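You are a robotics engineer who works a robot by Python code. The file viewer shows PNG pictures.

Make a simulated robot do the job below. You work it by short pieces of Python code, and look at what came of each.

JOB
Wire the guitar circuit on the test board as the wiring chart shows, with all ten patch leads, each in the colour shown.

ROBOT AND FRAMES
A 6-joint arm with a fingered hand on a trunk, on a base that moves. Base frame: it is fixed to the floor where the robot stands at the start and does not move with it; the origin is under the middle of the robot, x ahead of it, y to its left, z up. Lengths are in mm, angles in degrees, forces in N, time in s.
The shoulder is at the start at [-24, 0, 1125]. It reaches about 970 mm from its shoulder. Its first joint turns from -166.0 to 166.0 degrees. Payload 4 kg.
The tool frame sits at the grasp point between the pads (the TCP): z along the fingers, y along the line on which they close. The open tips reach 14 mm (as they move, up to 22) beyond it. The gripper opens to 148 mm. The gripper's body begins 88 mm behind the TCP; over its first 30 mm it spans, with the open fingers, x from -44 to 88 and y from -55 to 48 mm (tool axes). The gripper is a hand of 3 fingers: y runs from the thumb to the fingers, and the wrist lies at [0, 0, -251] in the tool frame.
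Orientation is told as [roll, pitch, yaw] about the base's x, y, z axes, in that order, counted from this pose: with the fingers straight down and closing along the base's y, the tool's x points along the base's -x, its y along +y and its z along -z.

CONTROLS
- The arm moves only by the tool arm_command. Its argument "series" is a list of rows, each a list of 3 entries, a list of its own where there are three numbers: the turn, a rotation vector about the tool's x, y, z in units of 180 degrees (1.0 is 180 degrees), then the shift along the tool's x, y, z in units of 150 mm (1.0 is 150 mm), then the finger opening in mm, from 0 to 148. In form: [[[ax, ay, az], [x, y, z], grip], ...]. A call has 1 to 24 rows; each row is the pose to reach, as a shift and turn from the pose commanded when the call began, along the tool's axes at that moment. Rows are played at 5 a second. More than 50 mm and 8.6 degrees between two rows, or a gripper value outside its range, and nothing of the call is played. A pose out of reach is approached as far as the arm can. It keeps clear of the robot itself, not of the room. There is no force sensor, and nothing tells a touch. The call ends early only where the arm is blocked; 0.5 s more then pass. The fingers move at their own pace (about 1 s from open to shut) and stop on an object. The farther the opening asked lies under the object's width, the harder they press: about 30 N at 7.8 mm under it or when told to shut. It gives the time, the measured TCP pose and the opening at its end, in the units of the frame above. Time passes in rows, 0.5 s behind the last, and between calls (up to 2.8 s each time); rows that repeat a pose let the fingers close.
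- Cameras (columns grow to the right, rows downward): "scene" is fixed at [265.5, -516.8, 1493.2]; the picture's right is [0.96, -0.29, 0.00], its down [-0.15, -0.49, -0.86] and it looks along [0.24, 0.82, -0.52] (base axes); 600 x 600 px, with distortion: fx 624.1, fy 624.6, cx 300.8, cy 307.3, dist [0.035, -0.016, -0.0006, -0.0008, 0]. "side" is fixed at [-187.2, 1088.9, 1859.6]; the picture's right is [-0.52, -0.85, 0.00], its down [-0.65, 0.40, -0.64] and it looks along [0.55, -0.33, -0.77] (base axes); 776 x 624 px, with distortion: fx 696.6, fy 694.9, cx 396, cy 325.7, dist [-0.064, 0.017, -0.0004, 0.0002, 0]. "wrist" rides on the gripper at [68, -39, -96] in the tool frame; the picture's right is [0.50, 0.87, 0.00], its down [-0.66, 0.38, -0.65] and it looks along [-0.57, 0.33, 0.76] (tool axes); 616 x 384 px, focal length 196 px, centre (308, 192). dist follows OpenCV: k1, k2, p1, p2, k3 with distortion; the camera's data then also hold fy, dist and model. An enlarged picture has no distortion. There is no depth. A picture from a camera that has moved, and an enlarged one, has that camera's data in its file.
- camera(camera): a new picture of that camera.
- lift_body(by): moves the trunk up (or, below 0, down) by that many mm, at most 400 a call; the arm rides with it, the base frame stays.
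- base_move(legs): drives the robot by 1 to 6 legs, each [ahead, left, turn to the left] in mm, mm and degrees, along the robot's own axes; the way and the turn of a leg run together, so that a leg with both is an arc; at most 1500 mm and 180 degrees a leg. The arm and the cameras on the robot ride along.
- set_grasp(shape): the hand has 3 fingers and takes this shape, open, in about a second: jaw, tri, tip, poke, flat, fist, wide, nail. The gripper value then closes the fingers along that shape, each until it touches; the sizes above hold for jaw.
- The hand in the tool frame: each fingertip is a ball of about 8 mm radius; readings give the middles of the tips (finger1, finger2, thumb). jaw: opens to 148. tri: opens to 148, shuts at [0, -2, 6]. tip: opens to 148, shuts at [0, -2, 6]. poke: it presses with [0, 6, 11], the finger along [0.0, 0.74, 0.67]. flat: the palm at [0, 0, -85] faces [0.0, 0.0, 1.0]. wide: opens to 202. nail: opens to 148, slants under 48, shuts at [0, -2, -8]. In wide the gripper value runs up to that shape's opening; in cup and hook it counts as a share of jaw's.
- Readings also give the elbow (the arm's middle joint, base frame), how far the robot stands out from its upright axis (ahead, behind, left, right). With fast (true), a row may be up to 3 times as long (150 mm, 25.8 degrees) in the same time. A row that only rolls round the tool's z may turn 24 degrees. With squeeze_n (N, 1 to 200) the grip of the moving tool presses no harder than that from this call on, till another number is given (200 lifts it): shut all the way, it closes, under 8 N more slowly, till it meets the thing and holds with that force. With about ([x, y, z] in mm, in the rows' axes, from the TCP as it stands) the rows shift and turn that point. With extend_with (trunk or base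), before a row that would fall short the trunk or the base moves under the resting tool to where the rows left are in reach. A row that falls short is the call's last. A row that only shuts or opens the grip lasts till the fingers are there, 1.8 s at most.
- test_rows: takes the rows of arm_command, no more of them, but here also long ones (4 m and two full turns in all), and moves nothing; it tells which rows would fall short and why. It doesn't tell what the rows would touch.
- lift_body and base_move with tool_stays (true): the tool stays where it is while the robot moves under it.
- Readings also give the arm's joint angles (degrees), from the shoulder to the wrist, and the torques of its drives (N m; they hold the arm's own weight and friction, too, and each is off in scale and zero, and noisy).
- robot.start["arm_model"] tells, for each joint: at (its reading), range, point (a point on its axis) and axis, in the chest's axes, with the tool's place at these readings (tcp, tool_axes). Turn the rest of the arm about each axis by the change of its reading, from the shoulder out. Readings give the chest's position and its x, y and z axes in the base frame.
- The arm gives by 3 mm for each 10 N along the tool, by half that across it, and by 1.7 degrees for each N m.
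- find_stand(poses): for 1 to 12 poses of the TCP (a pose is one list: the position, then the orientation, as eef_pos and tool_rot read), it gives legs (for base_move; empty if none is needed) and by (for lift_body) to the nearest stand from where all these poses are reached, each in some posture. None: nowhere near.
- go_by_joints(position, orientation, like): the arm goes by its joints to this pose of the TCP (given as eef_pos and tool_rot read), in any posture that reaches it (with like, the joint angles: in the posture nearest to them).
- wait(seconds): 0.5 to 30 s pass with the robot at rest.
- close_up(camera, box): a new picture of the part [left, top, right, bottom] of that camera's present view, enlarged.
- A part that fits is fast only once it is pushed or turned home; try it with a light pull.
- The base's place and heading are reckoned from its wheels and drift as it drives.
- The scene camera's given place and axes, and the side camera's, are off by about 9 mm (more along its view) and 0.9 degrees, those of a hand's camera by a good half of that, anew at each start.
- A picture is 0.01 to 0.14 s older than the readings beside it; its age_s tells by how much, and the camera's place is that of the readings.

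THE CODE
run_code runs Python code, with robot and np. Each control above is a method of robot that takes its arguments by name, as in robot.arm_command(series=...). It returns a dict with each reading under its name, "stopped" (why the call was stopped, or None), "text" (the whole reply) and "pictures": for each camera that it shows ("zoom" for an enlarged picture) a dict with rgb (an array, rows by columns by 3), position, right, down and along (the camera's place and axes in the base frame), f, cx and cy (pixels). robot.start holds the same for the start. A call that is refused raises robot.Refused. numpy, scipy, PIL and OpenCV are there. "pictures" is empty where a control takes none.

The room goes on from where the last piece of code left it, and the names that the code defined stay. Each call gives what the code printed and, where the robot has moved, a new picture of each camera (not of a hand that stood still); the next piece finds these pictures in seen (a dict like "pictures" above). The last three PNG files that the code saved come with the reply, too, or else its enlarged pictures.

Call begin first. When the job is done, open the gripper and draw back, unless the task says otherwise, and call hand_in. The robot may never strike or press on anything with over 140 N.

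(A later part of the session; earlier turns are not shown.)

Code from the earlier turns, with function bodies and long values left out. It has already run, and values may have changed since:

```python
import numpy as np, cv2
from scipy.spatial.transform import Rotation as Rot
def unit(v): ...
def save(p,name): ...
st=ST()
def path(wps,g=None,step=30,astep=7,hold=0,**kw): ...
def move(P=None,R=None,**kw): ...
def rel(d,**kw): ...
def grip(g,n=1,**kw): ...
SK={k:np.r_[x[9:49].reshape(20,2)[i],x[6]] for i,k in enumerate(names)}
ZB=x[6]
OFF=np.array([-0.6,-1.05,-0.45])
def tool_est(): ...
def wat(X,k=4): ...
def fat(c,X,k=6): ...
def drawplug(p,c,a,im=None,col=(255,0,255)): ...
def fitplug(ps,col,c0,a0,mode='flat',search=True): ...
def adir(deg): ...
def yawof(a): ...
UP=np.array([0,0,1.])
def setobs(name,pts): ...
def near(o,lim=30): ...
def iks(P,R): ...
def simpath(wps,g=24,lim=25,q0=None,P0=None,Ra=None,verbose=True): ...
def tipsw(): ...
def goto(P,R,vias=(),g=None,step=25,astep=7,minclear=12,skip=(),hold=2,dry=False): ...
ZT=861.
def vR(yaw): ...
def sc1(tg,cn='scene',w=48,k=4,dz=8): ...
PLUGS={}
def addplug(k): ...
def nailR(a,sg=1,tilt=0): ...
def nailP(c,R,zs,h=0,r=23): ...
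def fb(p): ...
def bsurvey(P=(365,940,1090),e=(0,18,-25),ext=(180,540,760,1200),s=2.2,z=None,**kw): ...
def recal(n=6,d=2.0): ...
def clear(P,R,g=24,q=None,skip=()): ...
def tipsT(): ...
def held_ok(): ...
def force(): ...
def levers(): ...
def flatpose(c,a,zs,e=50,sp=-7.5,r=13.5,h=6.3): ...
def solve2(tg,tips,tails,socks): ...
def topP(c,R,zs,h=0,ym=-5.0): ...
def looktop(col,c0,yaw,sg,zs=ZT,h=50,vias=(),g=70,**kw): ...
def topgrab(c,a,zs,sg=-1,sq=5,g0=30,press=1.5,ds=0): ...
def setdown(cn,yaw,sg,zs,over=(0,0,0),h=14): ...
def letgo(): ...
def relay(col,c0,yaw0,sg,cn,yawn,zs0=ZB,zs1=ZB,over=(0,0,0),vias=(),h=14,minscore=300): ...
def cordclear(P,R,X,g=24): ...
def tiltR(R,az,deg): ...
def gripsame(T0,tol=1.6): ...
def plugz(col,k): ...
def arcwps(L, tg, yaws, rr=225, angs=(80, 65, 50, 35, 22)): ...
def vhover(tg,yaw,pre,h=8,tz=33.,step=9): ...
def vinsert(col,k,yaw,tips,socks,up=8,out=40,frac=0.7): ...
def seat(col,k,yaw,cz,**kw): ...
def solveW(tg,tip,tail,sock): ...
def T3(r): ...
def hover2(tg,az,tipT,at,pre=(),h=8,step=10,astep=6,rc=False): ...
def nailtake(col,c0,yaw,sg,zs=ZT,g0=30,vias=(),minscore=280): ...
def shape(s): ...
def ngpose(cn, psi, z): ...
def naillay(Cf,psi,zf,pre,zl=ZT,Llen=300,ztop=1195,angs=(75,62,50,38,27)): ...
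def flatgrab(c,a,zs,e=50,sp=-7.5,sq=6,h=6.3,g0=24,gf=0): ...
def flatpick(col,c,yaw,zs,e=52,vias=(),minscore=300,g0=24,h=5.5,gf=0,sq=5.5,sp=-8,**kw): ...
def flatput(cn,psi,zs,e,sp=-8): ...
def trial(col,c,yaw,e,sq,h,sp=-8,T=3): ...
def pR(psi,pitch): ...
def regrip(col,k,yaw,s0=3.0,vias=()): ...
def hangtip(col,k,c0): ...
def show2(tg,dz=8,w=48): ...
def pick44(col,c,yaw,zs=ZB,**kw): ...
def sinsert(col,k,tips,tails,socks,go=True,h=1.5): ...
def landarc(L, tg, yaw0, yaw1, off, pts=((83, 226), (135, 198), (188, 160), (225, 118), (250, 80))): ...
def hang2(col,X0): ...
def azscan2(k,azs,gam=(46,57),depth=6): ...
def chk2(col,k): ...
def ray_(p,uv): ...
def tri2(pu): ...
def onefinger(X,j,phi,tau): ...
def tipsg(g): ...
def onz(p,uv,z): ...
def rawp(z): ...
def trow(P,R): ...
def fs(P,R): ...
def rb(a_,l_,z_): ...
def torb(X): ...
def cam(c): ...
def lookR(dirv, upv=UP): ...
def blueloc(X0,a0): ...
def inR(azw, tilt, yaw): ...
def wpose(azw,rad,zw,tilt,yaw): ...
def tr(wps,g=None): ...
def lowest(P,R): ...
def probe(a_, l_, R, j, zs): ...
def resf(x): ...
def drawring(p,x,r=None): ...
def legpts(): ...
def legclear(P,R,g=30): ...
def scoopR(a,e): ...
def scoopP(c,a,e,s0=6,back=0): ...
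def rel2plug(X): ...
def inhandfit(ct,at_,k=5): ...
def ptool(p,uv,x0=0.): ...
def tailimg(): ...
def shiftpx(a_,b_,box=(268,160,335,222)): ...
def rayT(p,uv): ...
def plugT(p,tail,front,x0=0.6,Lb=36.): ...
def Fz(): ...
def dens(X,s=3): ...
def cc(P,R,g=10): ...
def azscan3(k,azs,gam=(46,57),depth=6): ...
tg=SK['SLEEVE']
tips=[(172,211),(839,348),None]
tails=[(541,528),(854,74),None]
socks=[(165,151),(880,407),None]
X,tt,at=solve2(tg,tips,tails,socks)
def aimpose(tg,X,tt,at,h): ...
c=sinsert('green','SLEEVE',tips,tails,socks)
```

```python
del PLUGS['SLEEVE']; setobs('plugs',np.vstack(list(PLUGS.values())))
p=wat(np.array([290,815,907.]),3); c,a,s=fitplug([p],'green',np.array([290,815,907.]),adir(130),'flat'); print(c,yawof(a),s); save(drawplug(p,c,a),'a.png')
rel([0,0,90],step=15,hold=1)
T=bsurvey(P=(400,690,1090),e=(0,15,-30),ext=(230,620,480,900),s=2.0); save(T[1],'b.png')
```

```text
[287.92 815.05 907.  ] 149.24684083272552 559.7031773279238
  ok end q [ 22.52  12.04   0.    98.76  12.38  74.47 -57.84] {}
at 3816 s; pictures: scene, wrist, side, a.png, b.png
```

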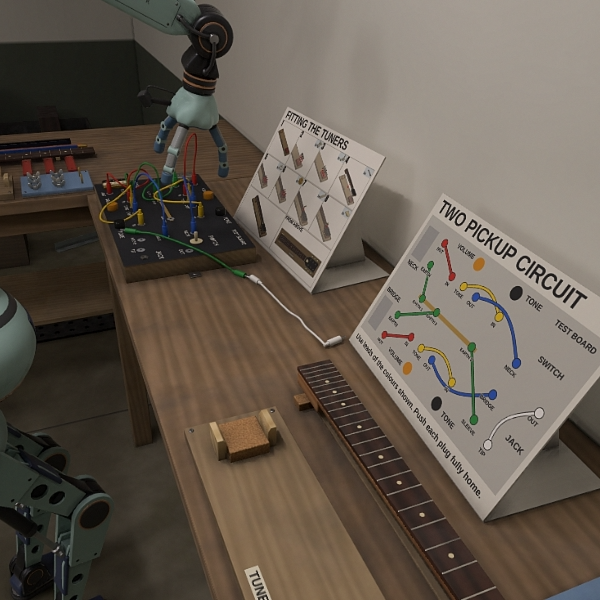

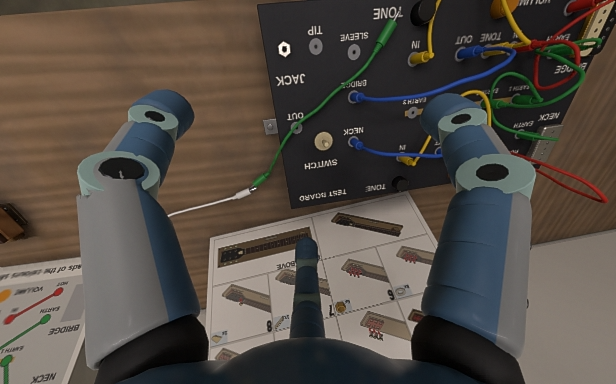

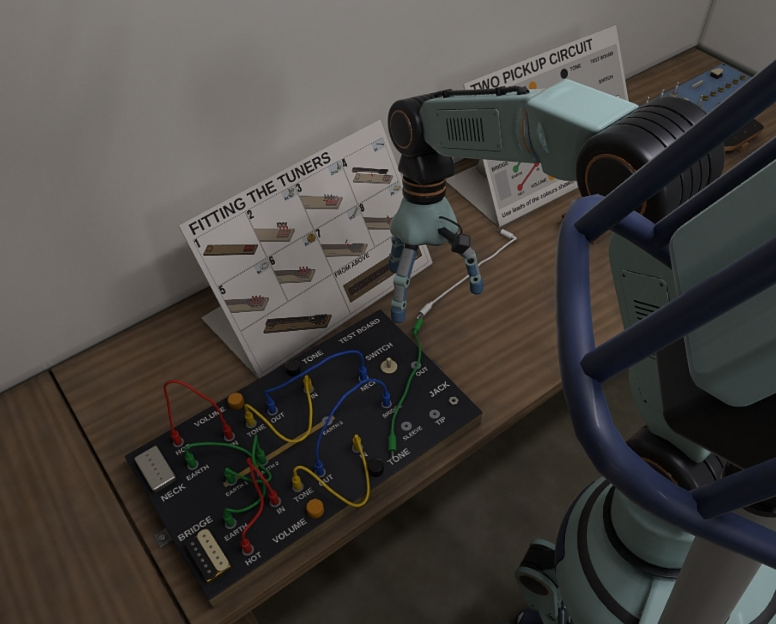

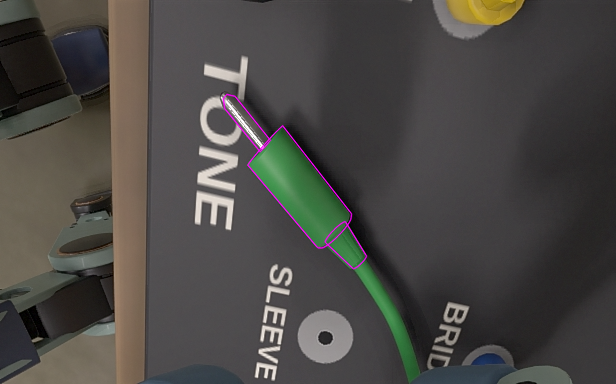

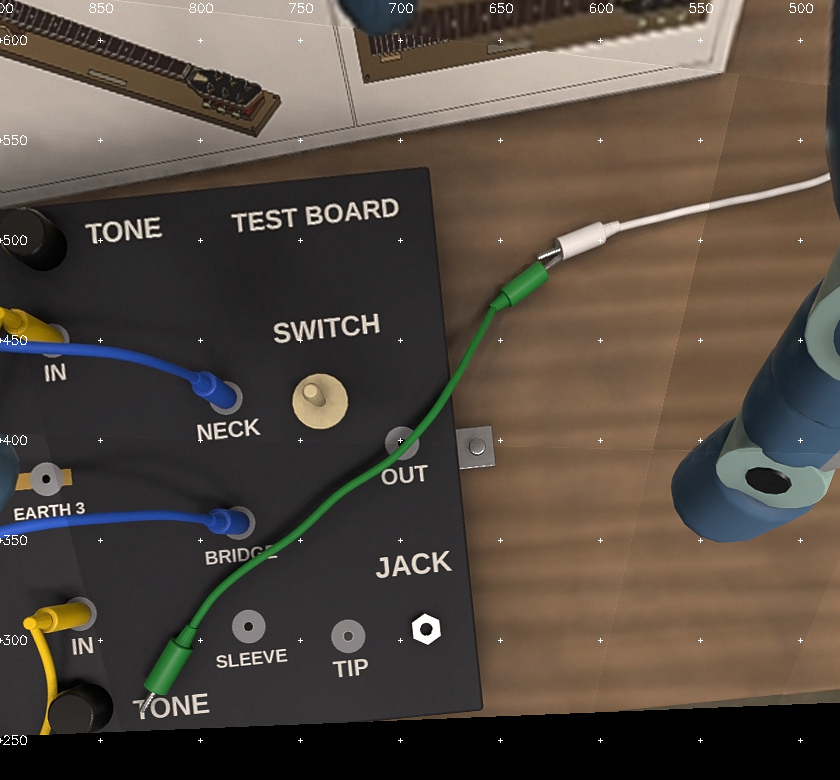

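```python
X0=np.array([495,629,867.]); p=wat(X0,4); cG,aG,s=fitplug([p,fb(fat('side',X0,6))],'green',X0,adir(-52),'free'); print(cG,aG,yawof(aG),s); save(drawplug(p,cG,aG),'a.png')
for sg in (1,-1):
    R=nailR(adir(yawof(aG)),sg); P=nailP(np.r_[cG[:2],867.],R,ZT,0); print(sg,{k:(round(v[0]),v[1]) for k,v in near(clear(P,R,30),30).items()},[q[[3,4,5,6]].round().tolist() for q in iks(P,R) if q[5]>0])
    P=topP(np.r_[cG[:2],867.],R,ZT,0); print('  top',{k:(round(v[0]),v[1]) for k,v in near(clear(P,R,30),30).items()})
    R=nailR(adir(149),sg); P=topP(c,R,ZB,0); print('  near plug',{k:(round(v[0]),v[1]) for k,v in near(clear(P,R,30),30).items()},cc(P,R,30),[q[[3,4,5,6]].round().tolist() for q in iks(P,R) if q[5]>0])
```

```text
[494.85 633.32 865.1 ] [ 0.6  -0.8   0.04] -52.958830814938494 360.4922186932214
1 {'table': (-4, 'f0'), 'board': (11, 'f2')} [[102.0, 6.0, 36.0, 143.0]]
  top {'table': (10, 'f0'), 'board': (16, 'f2')}
  near plug {'knobs': (-2, 'f0'), 'board': (10, 'f1'), 'plugs': (25, 'f0')} {'blueB': (8, 'f1'), 'yelB': (5, 'f0')} [[127.0, -2.0, 30.0, -20.0]]
-1 {'board': (-9, 'f0'), 'table': (-4, 'f0')} [[100.0, 5.0, 37.0, -36.0]]
  top {'board': (-7, 'f0'), 'table': (10, 'f0')}
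  near plug {'plugs': (1, 'f2'), 'board': (10, 'f1'), 'knobs': (22, 'f2')} {'blueB': (3, 'cam'), 'yelB': (3, 'f2')} [[128.0, -2.0, 29.0, 159.0]]
at 3816 s; pictures: a.png
```

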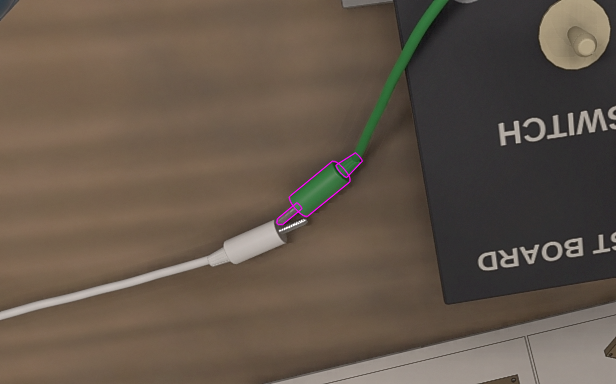

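```python
cG,aG,s=looktop('green',cG[:2],yawof(aG),1,zs=ZT,h=60,g=40,vias=[[480,610,1020]])
assert s>250
recal(4); p=wat(cG,4); cG,aG,s=fitplug([p],'green',cG,aG,'flat',search=False)
topgrab(cG,aG,ZT,sg=1); rel([0,0,18],step=4,hold=1); print(held_ok(),st.r['fingertips'])
```

```text
ok end q [ 25.09  27.76   0.   100.64   4.74  44.57 144.13] {}
plug [492.95 633.59 867.  ] yaw -52.7 score 388 {'table': (9.6, 'f0'), 'board': (16.2, 'f2')} q [ 25.   27.9   0.  100.3   4.6  45.1 144.2] [0.63 1.77 0.9 ]
recal [0.92 1.21 0.45] [0.58 0.53 0.23] [-0.16  0.38  0.19] [0. 0. 0.]
down [-0.03  1.08  1.6 ] [7.94 7.45 7.82]
shut 13.3 [[10.0, 6.9, 4.8], [-11.5, 8.5, 4.9], [-0.6, -15.1, 5.8]] [0.47 1.58 1.5 ] [8.92 8.85 8.13]
True [[10.4, 7.1, 5.5], [-11.9, 7.9, 6.5], [-0.6, -15.1, 5.8]]
at 3834 s; pictures: scene, wrist, side, a.png
```

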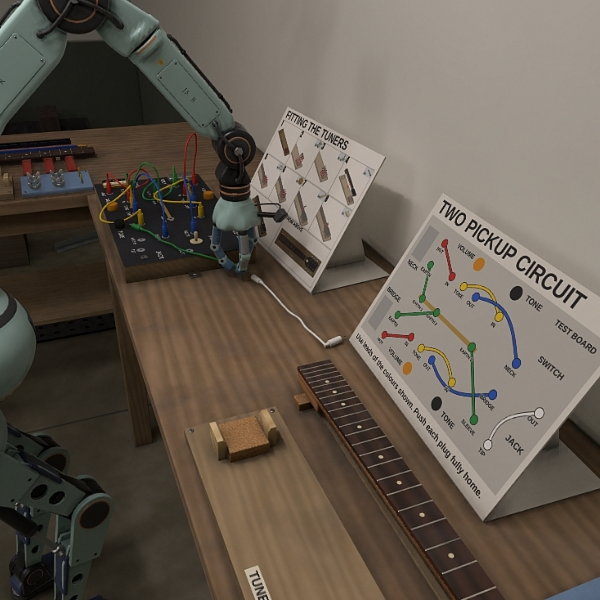

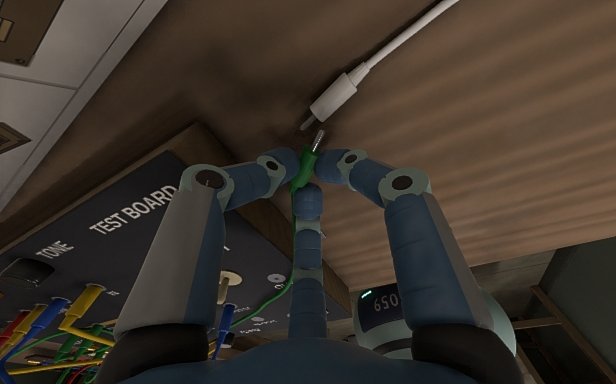

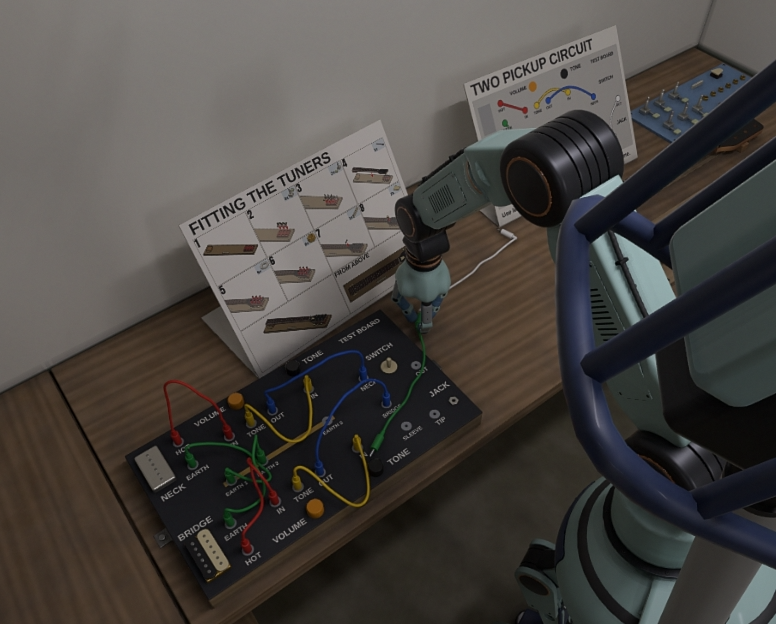

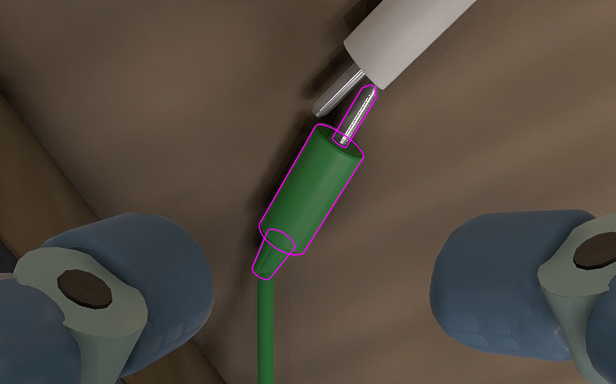

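```python
def topW(xy,yaw,sg,z): 
    Rn=nailR(adir(yaw),sg); return topP(np.r_[xy,ZT+6.],Rn,ZT,0,-3.6)+UP*z,Rn
W=[topW((485,600),-58,1,28),topW((468,540),-63,1,28),topW((460,510),-65,1,25)]
ok,q,w,qs=simpath(W,14); assert ok
path(W,step=6,astep=4,hold=3); print(held_ok())
X0=np.array([335,745,907.]); pp=[fb(fat('side',X0,4)),fb(fat('scene',X0,4))]
c,a,s=fitplug(pp,'green',X0,adir(125),'flat'); print(c,yawof(a),s); save(np.hstack([cv2.resize(drawplug(p,c,a),(600,540)) for p in pp]),'a.png')
```

```text
ok end q [ 39.18  29.11   0.   107.9    8.21  37.18 138.97] {}
True
[347.19 776.07 907.  ] 102.79125776118305 305.15429309814493
at 3841 s; pictures: scene, wrist, side, a.png
```

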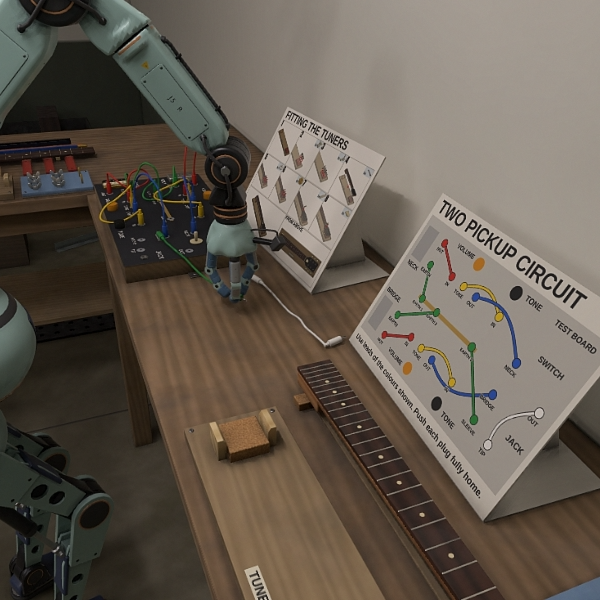

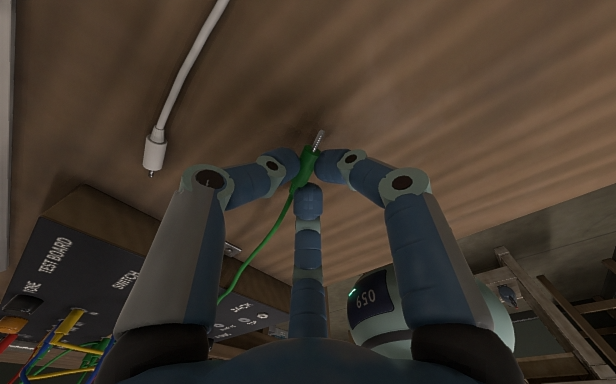

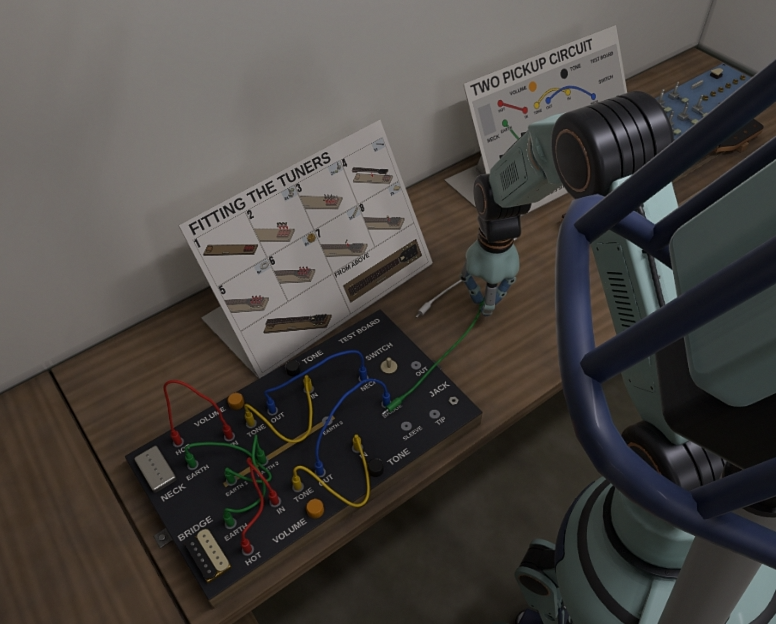

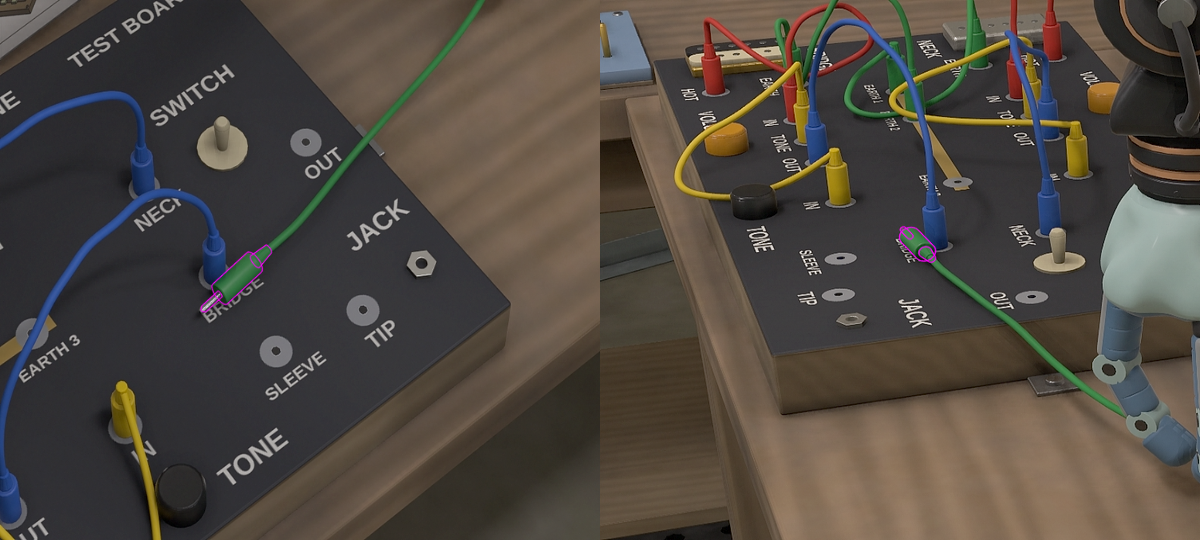

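```python
W=[topW((445,480),-68,1,25),topW((436,452),-70,1,22)]
path(W,step=4,astep=4,hold=3); print(held_ok())
X0=np.array([350,720,907.]); pp=[fb(fat('side',X0,4)),fb(fat('scene',X0,4))]
c,a,s=fitplug(pp,'green',X0,adir(108),'flat'); print(c,yawof(a),s)
cn=setdown((436,452),-70,1,ZT,h=14)
pp=[fb(fat('side',X0,4)),fb(fat('scene',X0,4))]
c,a,s=fitplug(pp,'green',c,a,'flat'); print(c,yawof(a),s); save(np.hstack([cv2.resize(drawplug(p,c,a),(600,540)) for p in pp]),'a.png')
```

```text
True
[359.25 727.91 907.  ] 95.63069756360976 310.5560334271356
  ok end q [ 46.32  31.52   0.   110.38  10.43  33.09 134.63] {'table': (10.5, 'f0')}
[[10.4, 7.1, 5.5], [-11.9, 7.9, 6.5], [-0.6, -15.1, 5.8]]
[359.92 724.84 907.  ] 94.98667889254224 312.80496416802816
at 3851 s; pictures: scene, wrist, side, a.png
```

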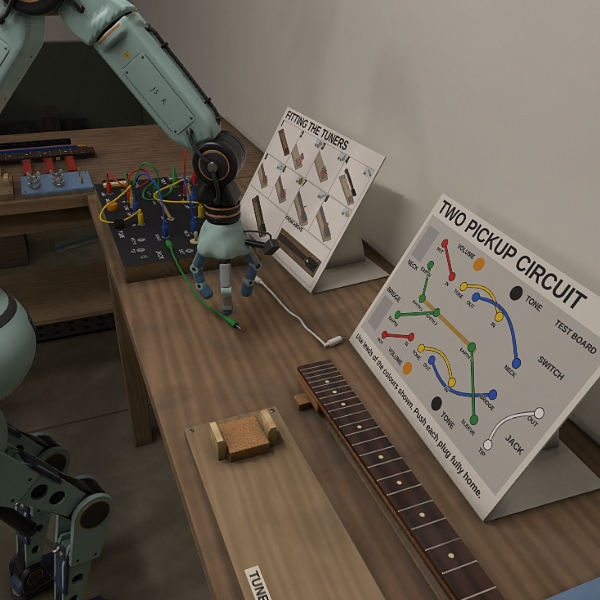

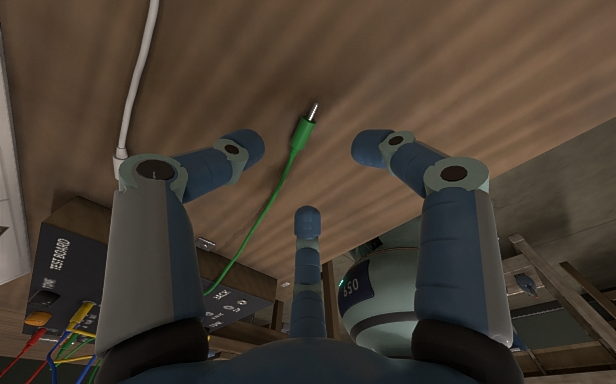

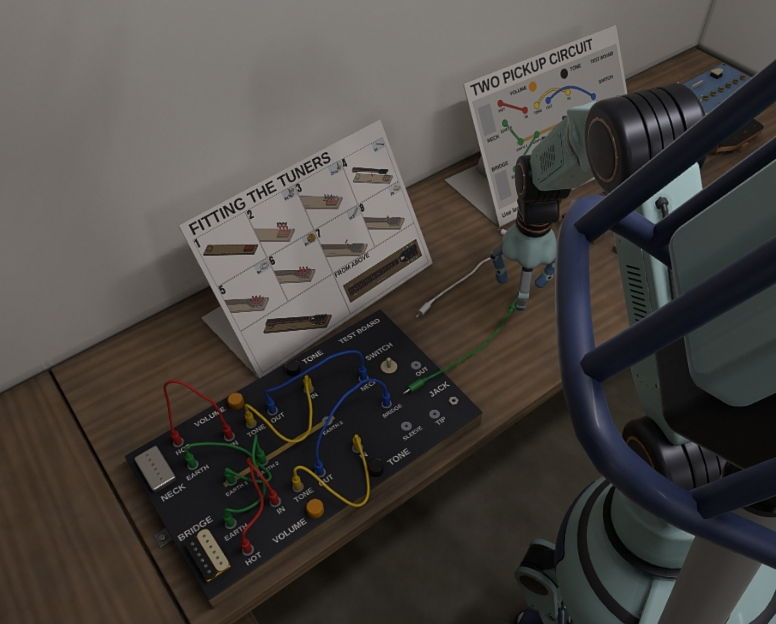

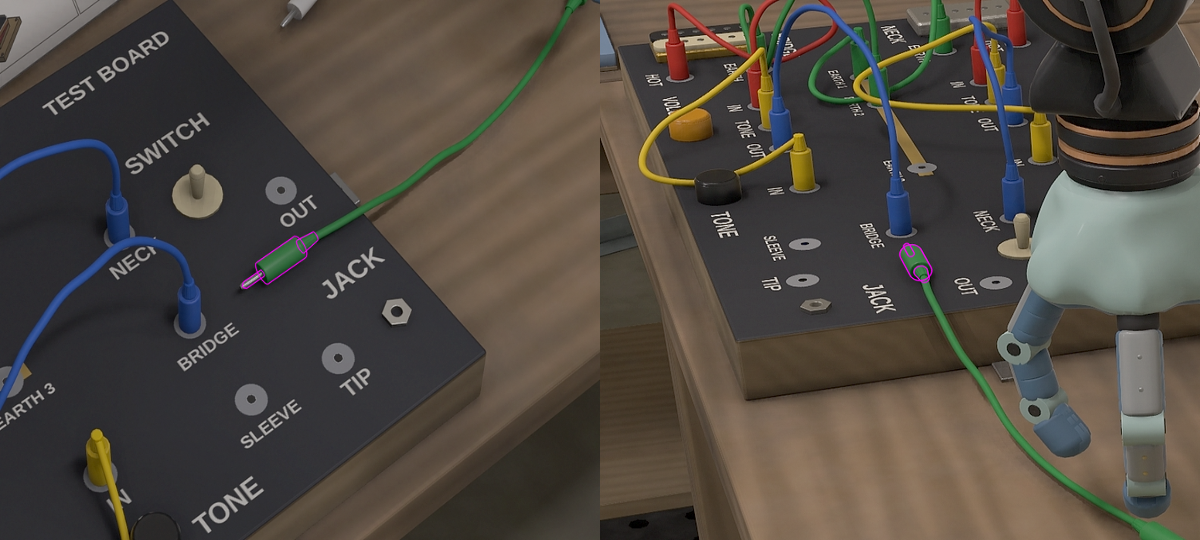

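```python
P,R=flatpose(np.r_[c[:2],907.],adir(yawof(a)),ZB,44); print(cc(P,R,24),cc(P-R[:,2]*30+UP*30,R,60))
rel([0,0,60],step=15,hold=1)
ok=pick44('green',c[:2],yawof(a),zs=ZB,minscore=250,vias=[[380,640,1010]]); print(ok)
```

```text
{} {}
pre {'board': (-0.0, 'f0')} [array([  36.,   29.,    0.,  125., -115.,  -57., -158.]), array([ 36.,  29.,   0., 125.,  65.,  57.,  22.])]
  ok end q [ 39.82  22.64   0.   123.95  58.76  61.67  28.76] {}
plug [360.55 724.25 907.11] yaw 94.7 score 416 {'board': (0.0, 'f1')} q [ 40.   22.5   0.  124.5  59.1  61.4  28.2]
recal [-0.15 -0.88 -0.38] [0.6  0.21 0.7 ] [ 0.06 -0.12 -0.28] [0.05 0.05 0.04]
again [360.28 723.39 907.11] 95.10500654673035
bias [-0.2  0.7 -0.8] tips z [ 7.6  8.4 28. ]
shut [[11.8, 6.1, 4.1], [-11.7, 4.3, 4.3], [-0.3, -12.1, 4.6]] tips z [ 8.9 10.  21.6]
lifted [[11.8, 6.1, 4.1], [-11.7, 4.3, 4.3], [-0.3, -12.1, 4.6]]
True
at 3877 s; pictures: scene, wrist, side, a.png, b.png
```

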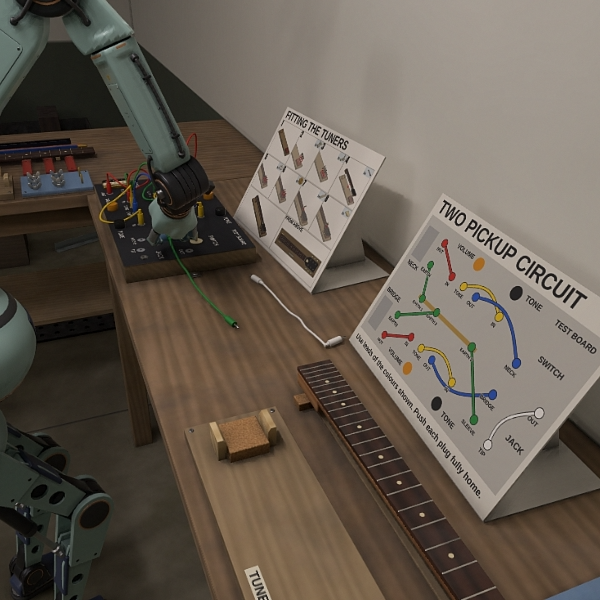

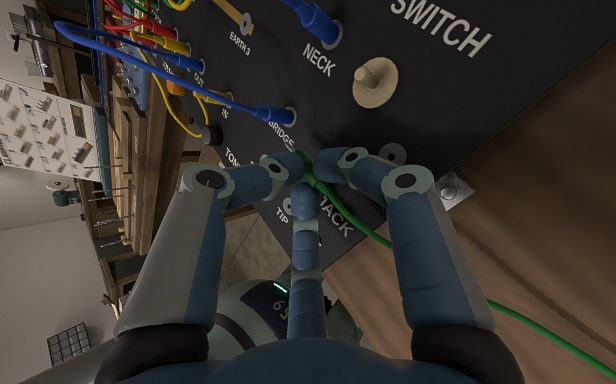

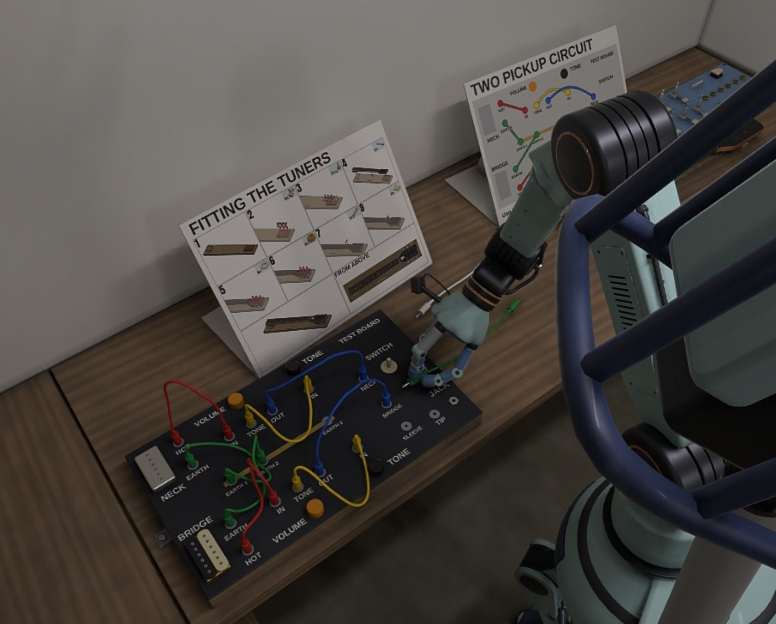

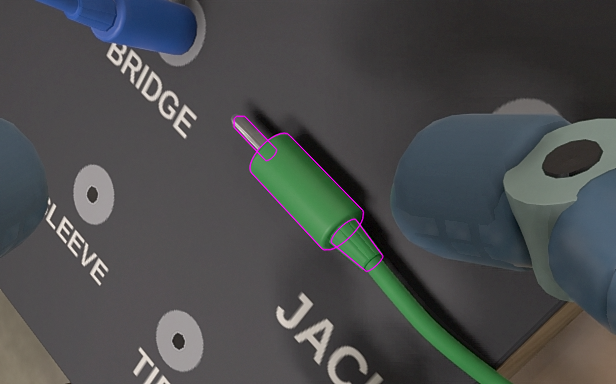

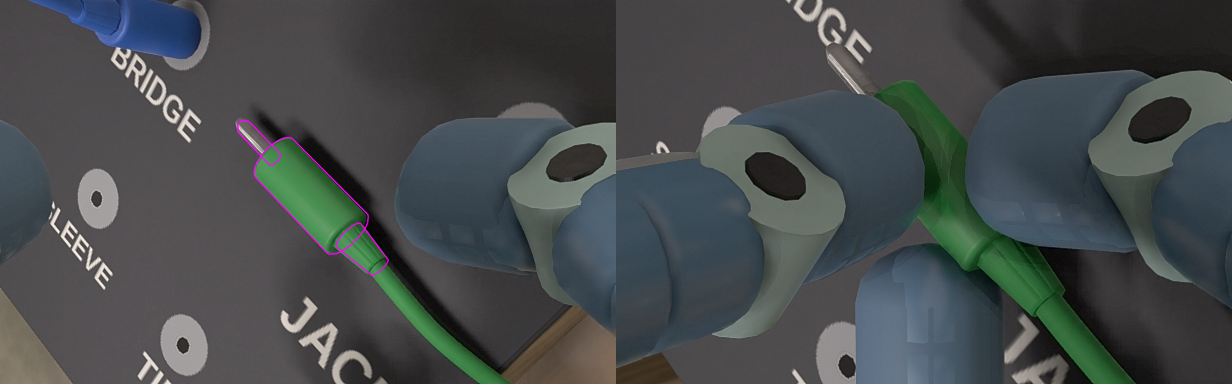

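```python
tg=SK['SLEEVE']; az=137
pre=[(np.array([345,720,945.]),pR(105,0)),(np.array([322,735,955.]),pR(122,25)),(np.array([308,760,960.]),pR(136,58))]
at54=np.array([0,-np.sin(np.radians(54)),np.cos(np.radians(54))]); tip54=np.array([0,-23.3,28.8])
for P,R in pre: print({k:round(v[0]) for k,v in near(clear(P,R,10),30).items()},cc(P,R))
hover2(tg,az,tip54,at54,pre,h=9)
```

```text
{} {}
{} {}
{} {}
  ok end q [-33.54  26.98   0.   129.08 -65.91  64.04 162.66] {'knobs': (16.3, 'f2'), 'board': (21.1, 'f2')}
[[10.6, 4.7, 3.7], [-11.3, 5.4, 4.5], [-0.2, -10.4, 3.6]] [-0.3  0.4  1.2] [-33.7  26.6   0.  129.7 -66.2  63.6 163.1]
at 3885 s; pictures: scene, wrist, side, a.png
```

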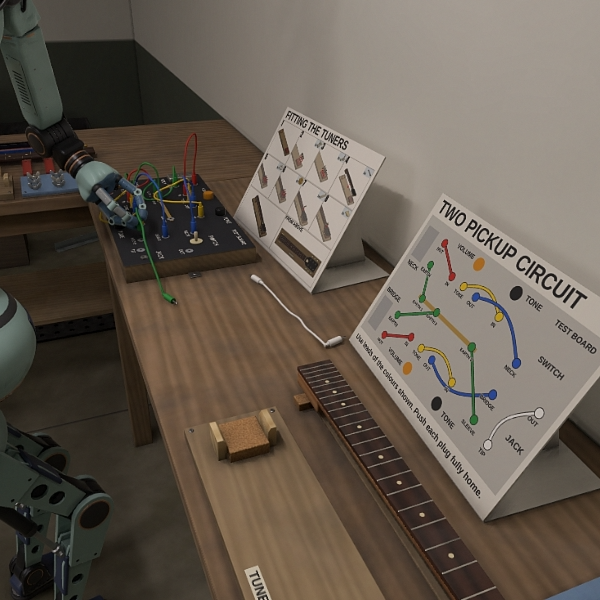

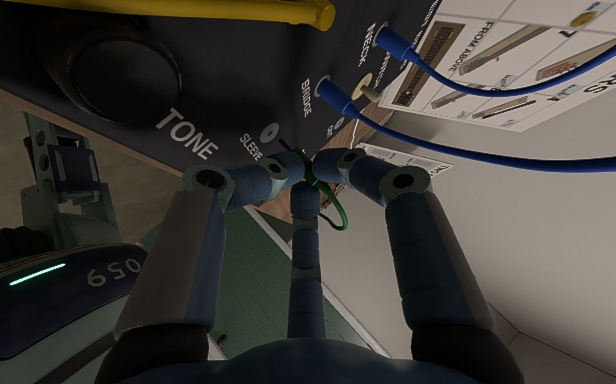

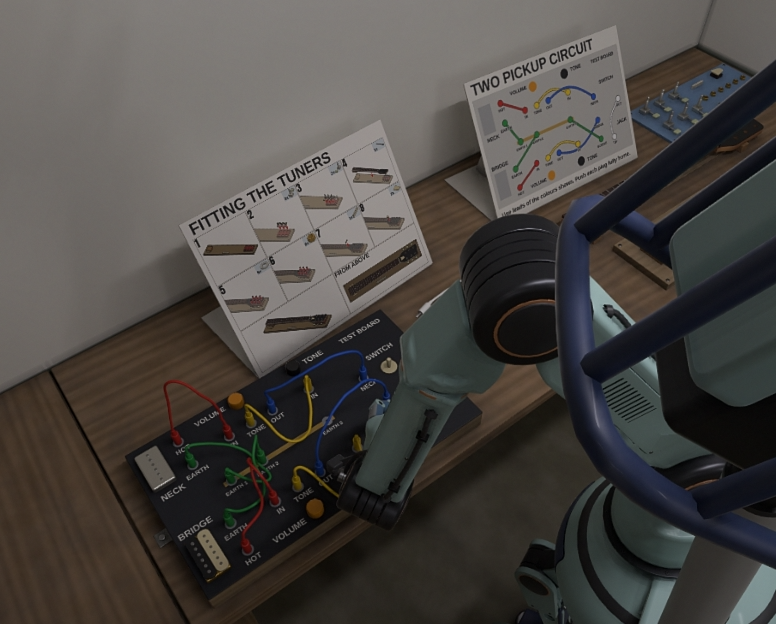

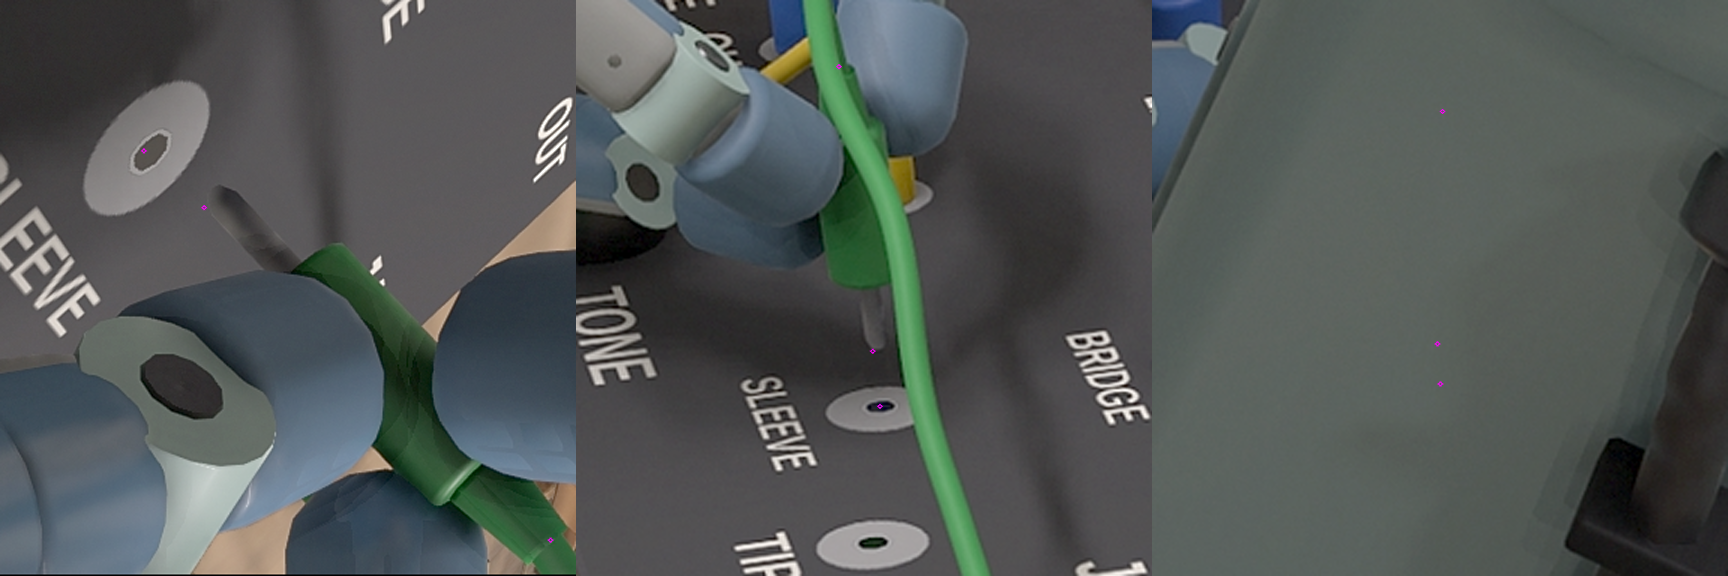

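```python
tips=[(217,189),(877,349),None]; tails=[(547,543),(843,72),None]; socks=[(149,151),(880,407),None]
X,tt,at=solve2(tg,tips,tails,socks)
for h in (1.5,-7):
    P,R=aimpose(tg,X,tt,at,h); print(P.round(),{k:(round(v[0]),v[1]) for k,v in near(clear(P,R,10),30).items()},cc(P,R),[q[[3,4,5,6]].round().tolist() for q in iks(P,R) if q[5]>0])
P,R=aimpose(tg,X,tt,at,1.5); assert len([q for q in iks(P,R) if q[5]>0]) and clear(P,R,10)['knobs'][0]>8
c=sinsert('green','SLEEVE',tips,tails,socks); print(c)
```

```text
tip-tg [1.   2.3  9.33] [0.36 0.36] tail-tg [-0.03 -1.7  58.67] [0.43 0.43] len 49.5 axis [ 0.02  0.08 -1.  ] tool [  2.06 -23.73  28.63] [ 0.07 -0.83  0.56]
[299. 787. 938.] {'board': (10, 'f2'), 'knobs': (12, 'f2'), 'plugs': (17, 'cam')} {} [[127.0, -64.0, 67.0, 159.0]]
[299. 787. 930.] {'board': (2, 'f2'), 'knobs': (9, 'f2'), 'plugs': (14, 'cam')} {} [[126.0, -65.0, 66.0, 161.0]]
tip-tg [1.   2.3  9.33] [0.36 0.36] tail-tg [-0.03 -1.7  58.67] [0.43 0.43] len 49.5 axis [ 0.02  0.08 -1.  ] tool [  2.06 -23.73  28.63] [ 0.07 -0.83  0.56]
-1 z 937.8 F -0.7 dtips 0.0 | -2 z 936.3 F -0.9 dtips 0.0 | -3 z 935.3 F -0.2 dtips 0.0 | -4 z 934.1 F -0.1 dtips 0.0 | 
-1 z 932.8 F -0.3 dtips 0.0 | -2 z 932.8 F 0.5 dtips 1.0 | -3 z 932.3 F 0.6 dtips 1.0 | -4 z 929.8 F 0.2 dtips 1.4 | -5 z 930.3 F -0.2 dtips 1.4 | -6 z 927.9 F 1.6 dtips 0.5 | 
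depth 10.0 [[10.7, 4.4, 4.0], [-10.8, 4.9, 4.9], [-0.2, -10.4, 3.6]]
open [[19.0, 11.9, 5.9], [-19.6, 11.4, 5.5], [-0.3, -23.0, 6.2]] [0.72 0.95 0.25]
SLEEVE centre [ 1.3 -3.5 23.2] axis [-0.05  0.08 -1.  ] score 298
[306.68 775.1  924.28]
at 3896 s; pictures: scene, wrist, side, b.png, a.png
```

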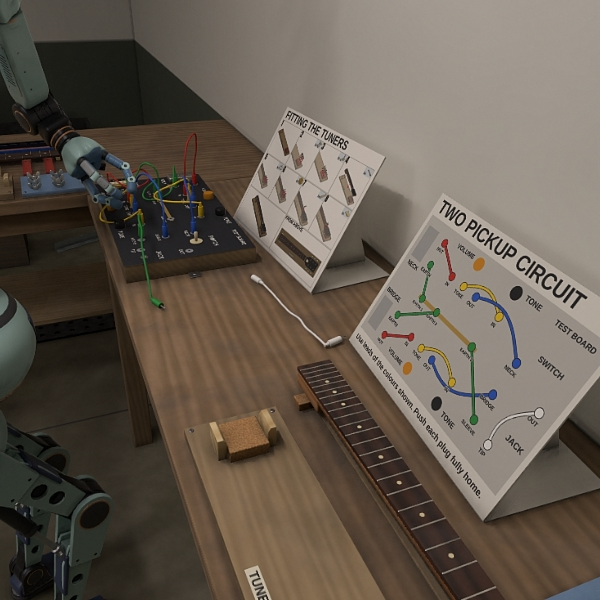

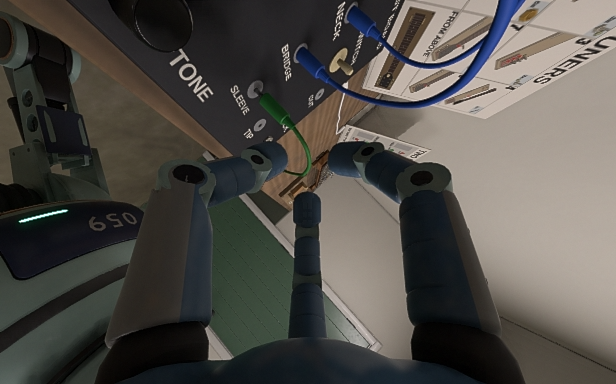

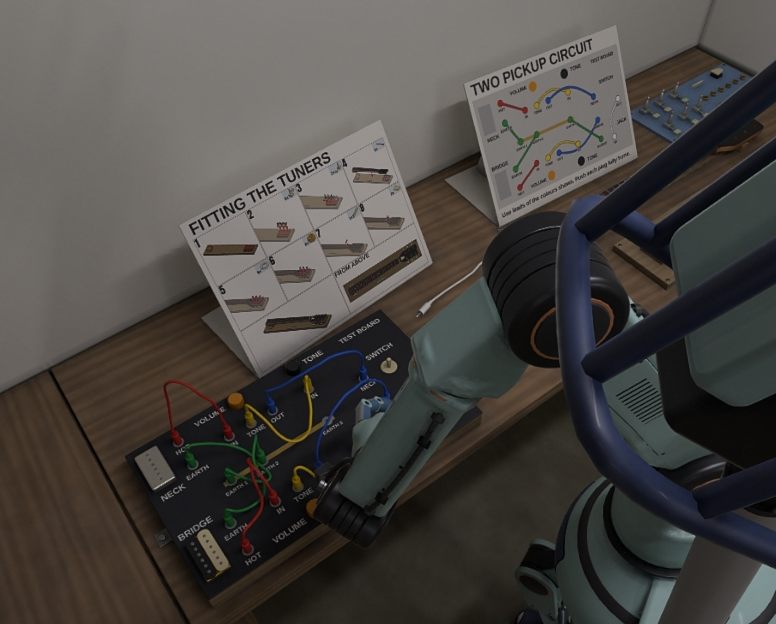

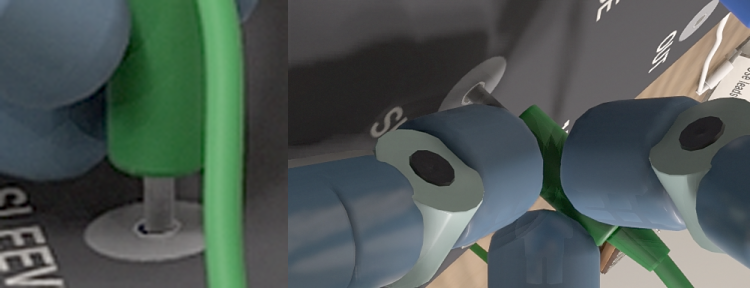

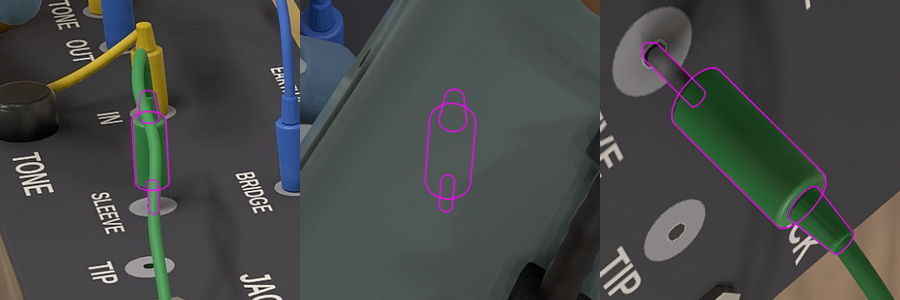

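```python
def bodygrip(col,k,yaw,s0=3.0,vias=(),up=60,c=None,a=None):
    tg=SK[k]
    if c is None: c,a,s,pp=plugz(col,k); assert s>100
    assert np.linalg.norm(c[:2]-tg[:2])<10 and 15<c[2]-ZB<26
    R=vR(yaw); G=c-a*s0; P=G+UP*6
    goto(P+UP*up-OFF,R,g=32,vias=vias,hold=1,step=12,astep=5,minclear=3); move(P+UP*16-OFF,step=8,hold=1); recal(4)
    p=wat(c,5); c2,a2,s2=fitplug([p,fb(fat('scene',c,6))],col,c,a,'free',search=False); print('again',(c2-tg).round(1),a2,round(s2))
    save(drawplug(p,c2,a2),'c.png')
    assert np.linalg.norm(c2-c)<6
    move(P-OFF,step=4,hold=2)
    grip(15,1,squeeze_n=12); grip(0,5,squeeze_n=12); print('shut',st.r['fingertips']); assert held_ok()
def bodypush(col,k,yaw,up=6,out=45,fmax=14.5):
    tg=SK[k]; T=tipsT(); P,R=tool_est(); m=P+R@T.mean(0); print('tips centre off',(m-tg).round(1))
    move(st.Pc+np.r_[(tg-m)[:2],0],step=1.5,hold=2)
    t0=force(); L=levers(); z0=st.Pc[2]
    for i in range(10):
        rel([0,0,-2],step=1,hold=1); F=((force()-t0)/L).mean(); d=z0-st.Pc[2]; print('%.0f:%.0f'%(d,F),end=' ')
        if F>fmax or tipsw()[:,2].min()<ZB+10.5: break
    print(st.r['fingertips']); im=sc1(tg,dz=12,w=48,k=3); save(im,'b.png')
    rel([0,0,max(F,0)*0.35],step=2,hold=1); grip(30,4); rel([0,0,18],step=8,hold=1)
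    c,a,s,pp=plugz(col,k); return c,a,s
move(st.Pc+[0,0,60],step=12,hold=1)
bodygrip('green','SLEEVE',-60,vias=[[295,790,1075]],up=75)
c,a,s=bodypush('green','SLEEVE',-60)
```

```text
SLEEVE centre [ 1.5 -3.  23.5] axis [-0.05  0.1  -0.99] score 366
  ok end q [ -0.51   3.41   0.   124.48  -0.11  44.26   0.03] {}
recal [ 0.46  0.05 -0.01] [0.11 0.36 0.87] [ 0.15 -0.26  0.24] [0. 0. 0.]
again [ 1.5 -3.1 24. ] [-0.04  0.1  -0.99] 350
shut [[8.6, 5.6, 2.7], [-9.5, 5.9, 4.3], [-0.1, -10.9, 5.0]]
tips centre off [ 1.9 -3.9 28.9]
2:3 4:3 6:6 8:7 10:10 12:13 14:11 16:13 18:18 [[9.1, 4.7, 3.1], [-9.9, 5.9, 3.2], [-0.1, -10.9, 5.0]]
SLEEVE centre [-0.4  0.5 15.4] axis [ 0.05 -0.03 -1.  ] score 151
at 3924 s; pictures: scene, wrist, side, c.png, b.png
```

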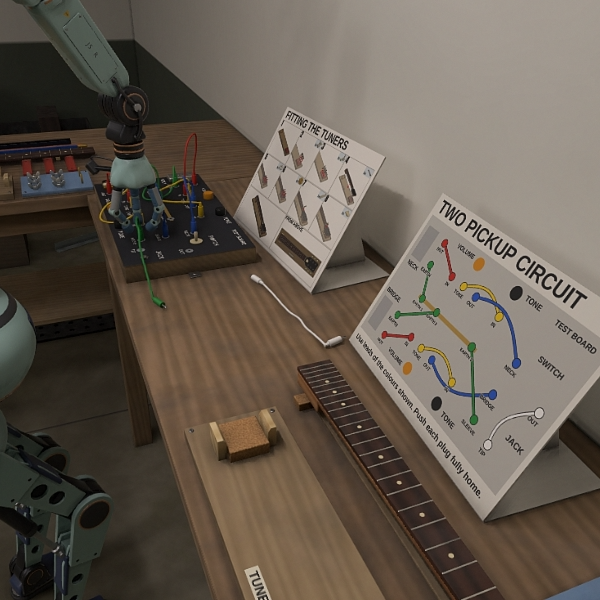

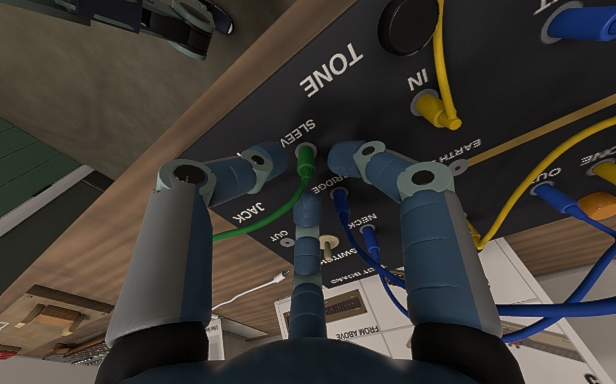

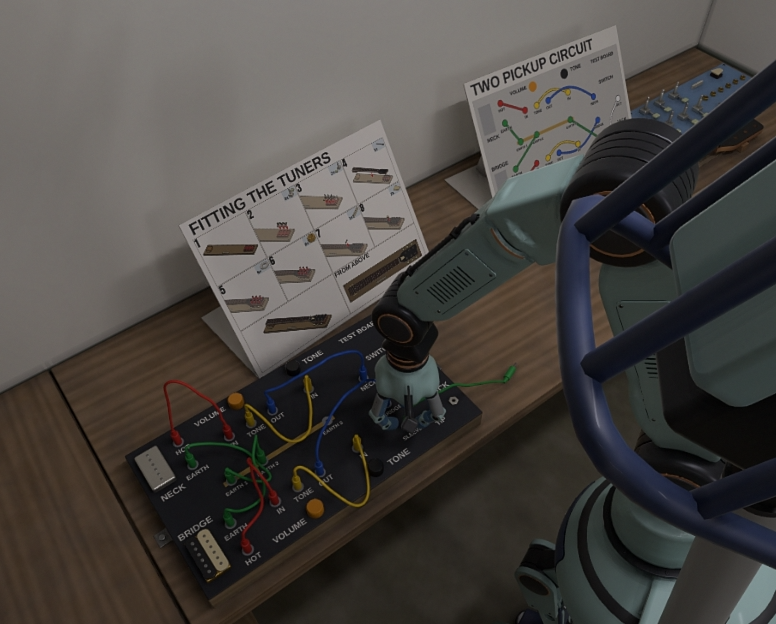

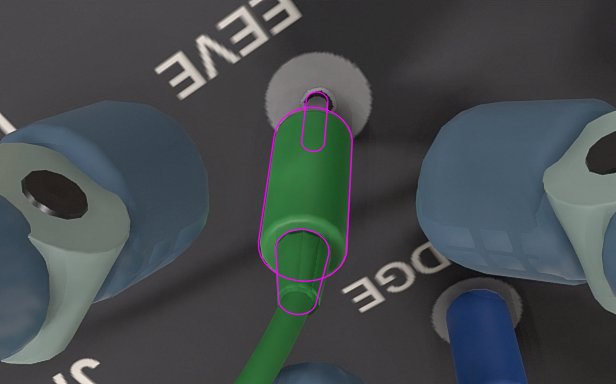

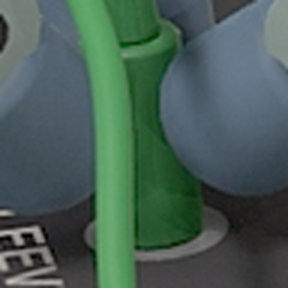

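```python
seat('green','SLEEVE',-60,14.5,up=4,out=55); addplug('SLEEVE')
```

```text
clear {'plugs': (19.5, 'f1')}
  ok end q [ -1.28  10.97   0.   127.79  -0.32  33.4    0.98] {'plugs': (19.6, 'f1')}
err [ 0.8  0.8 -0.5]
shut [[6.7, 3.7, 6.1], [-7.9, 5.1, 5.1], [-0.1, -7.7, 6.1]]
0.5:1 0.3:6 -0.2:12 -0.5:14 -1.0:19 [[6.7, 3.7, 6.1], [-6.6, 6.4, 6.1], [0.1, -6.9, 5.0]]
open [[21.9, 13.1, 6.3], [-21.6, 12.4, 5.2], [0.0, -24.9, 6.0]] [-0.1  0.8  0.1]
SLEEVE centre [-0.02 -0.3  13.75] axis [-0.    0.01 -1.  ] score 304
at 3937 s; pictures: scene, wrist, side, a.png
```

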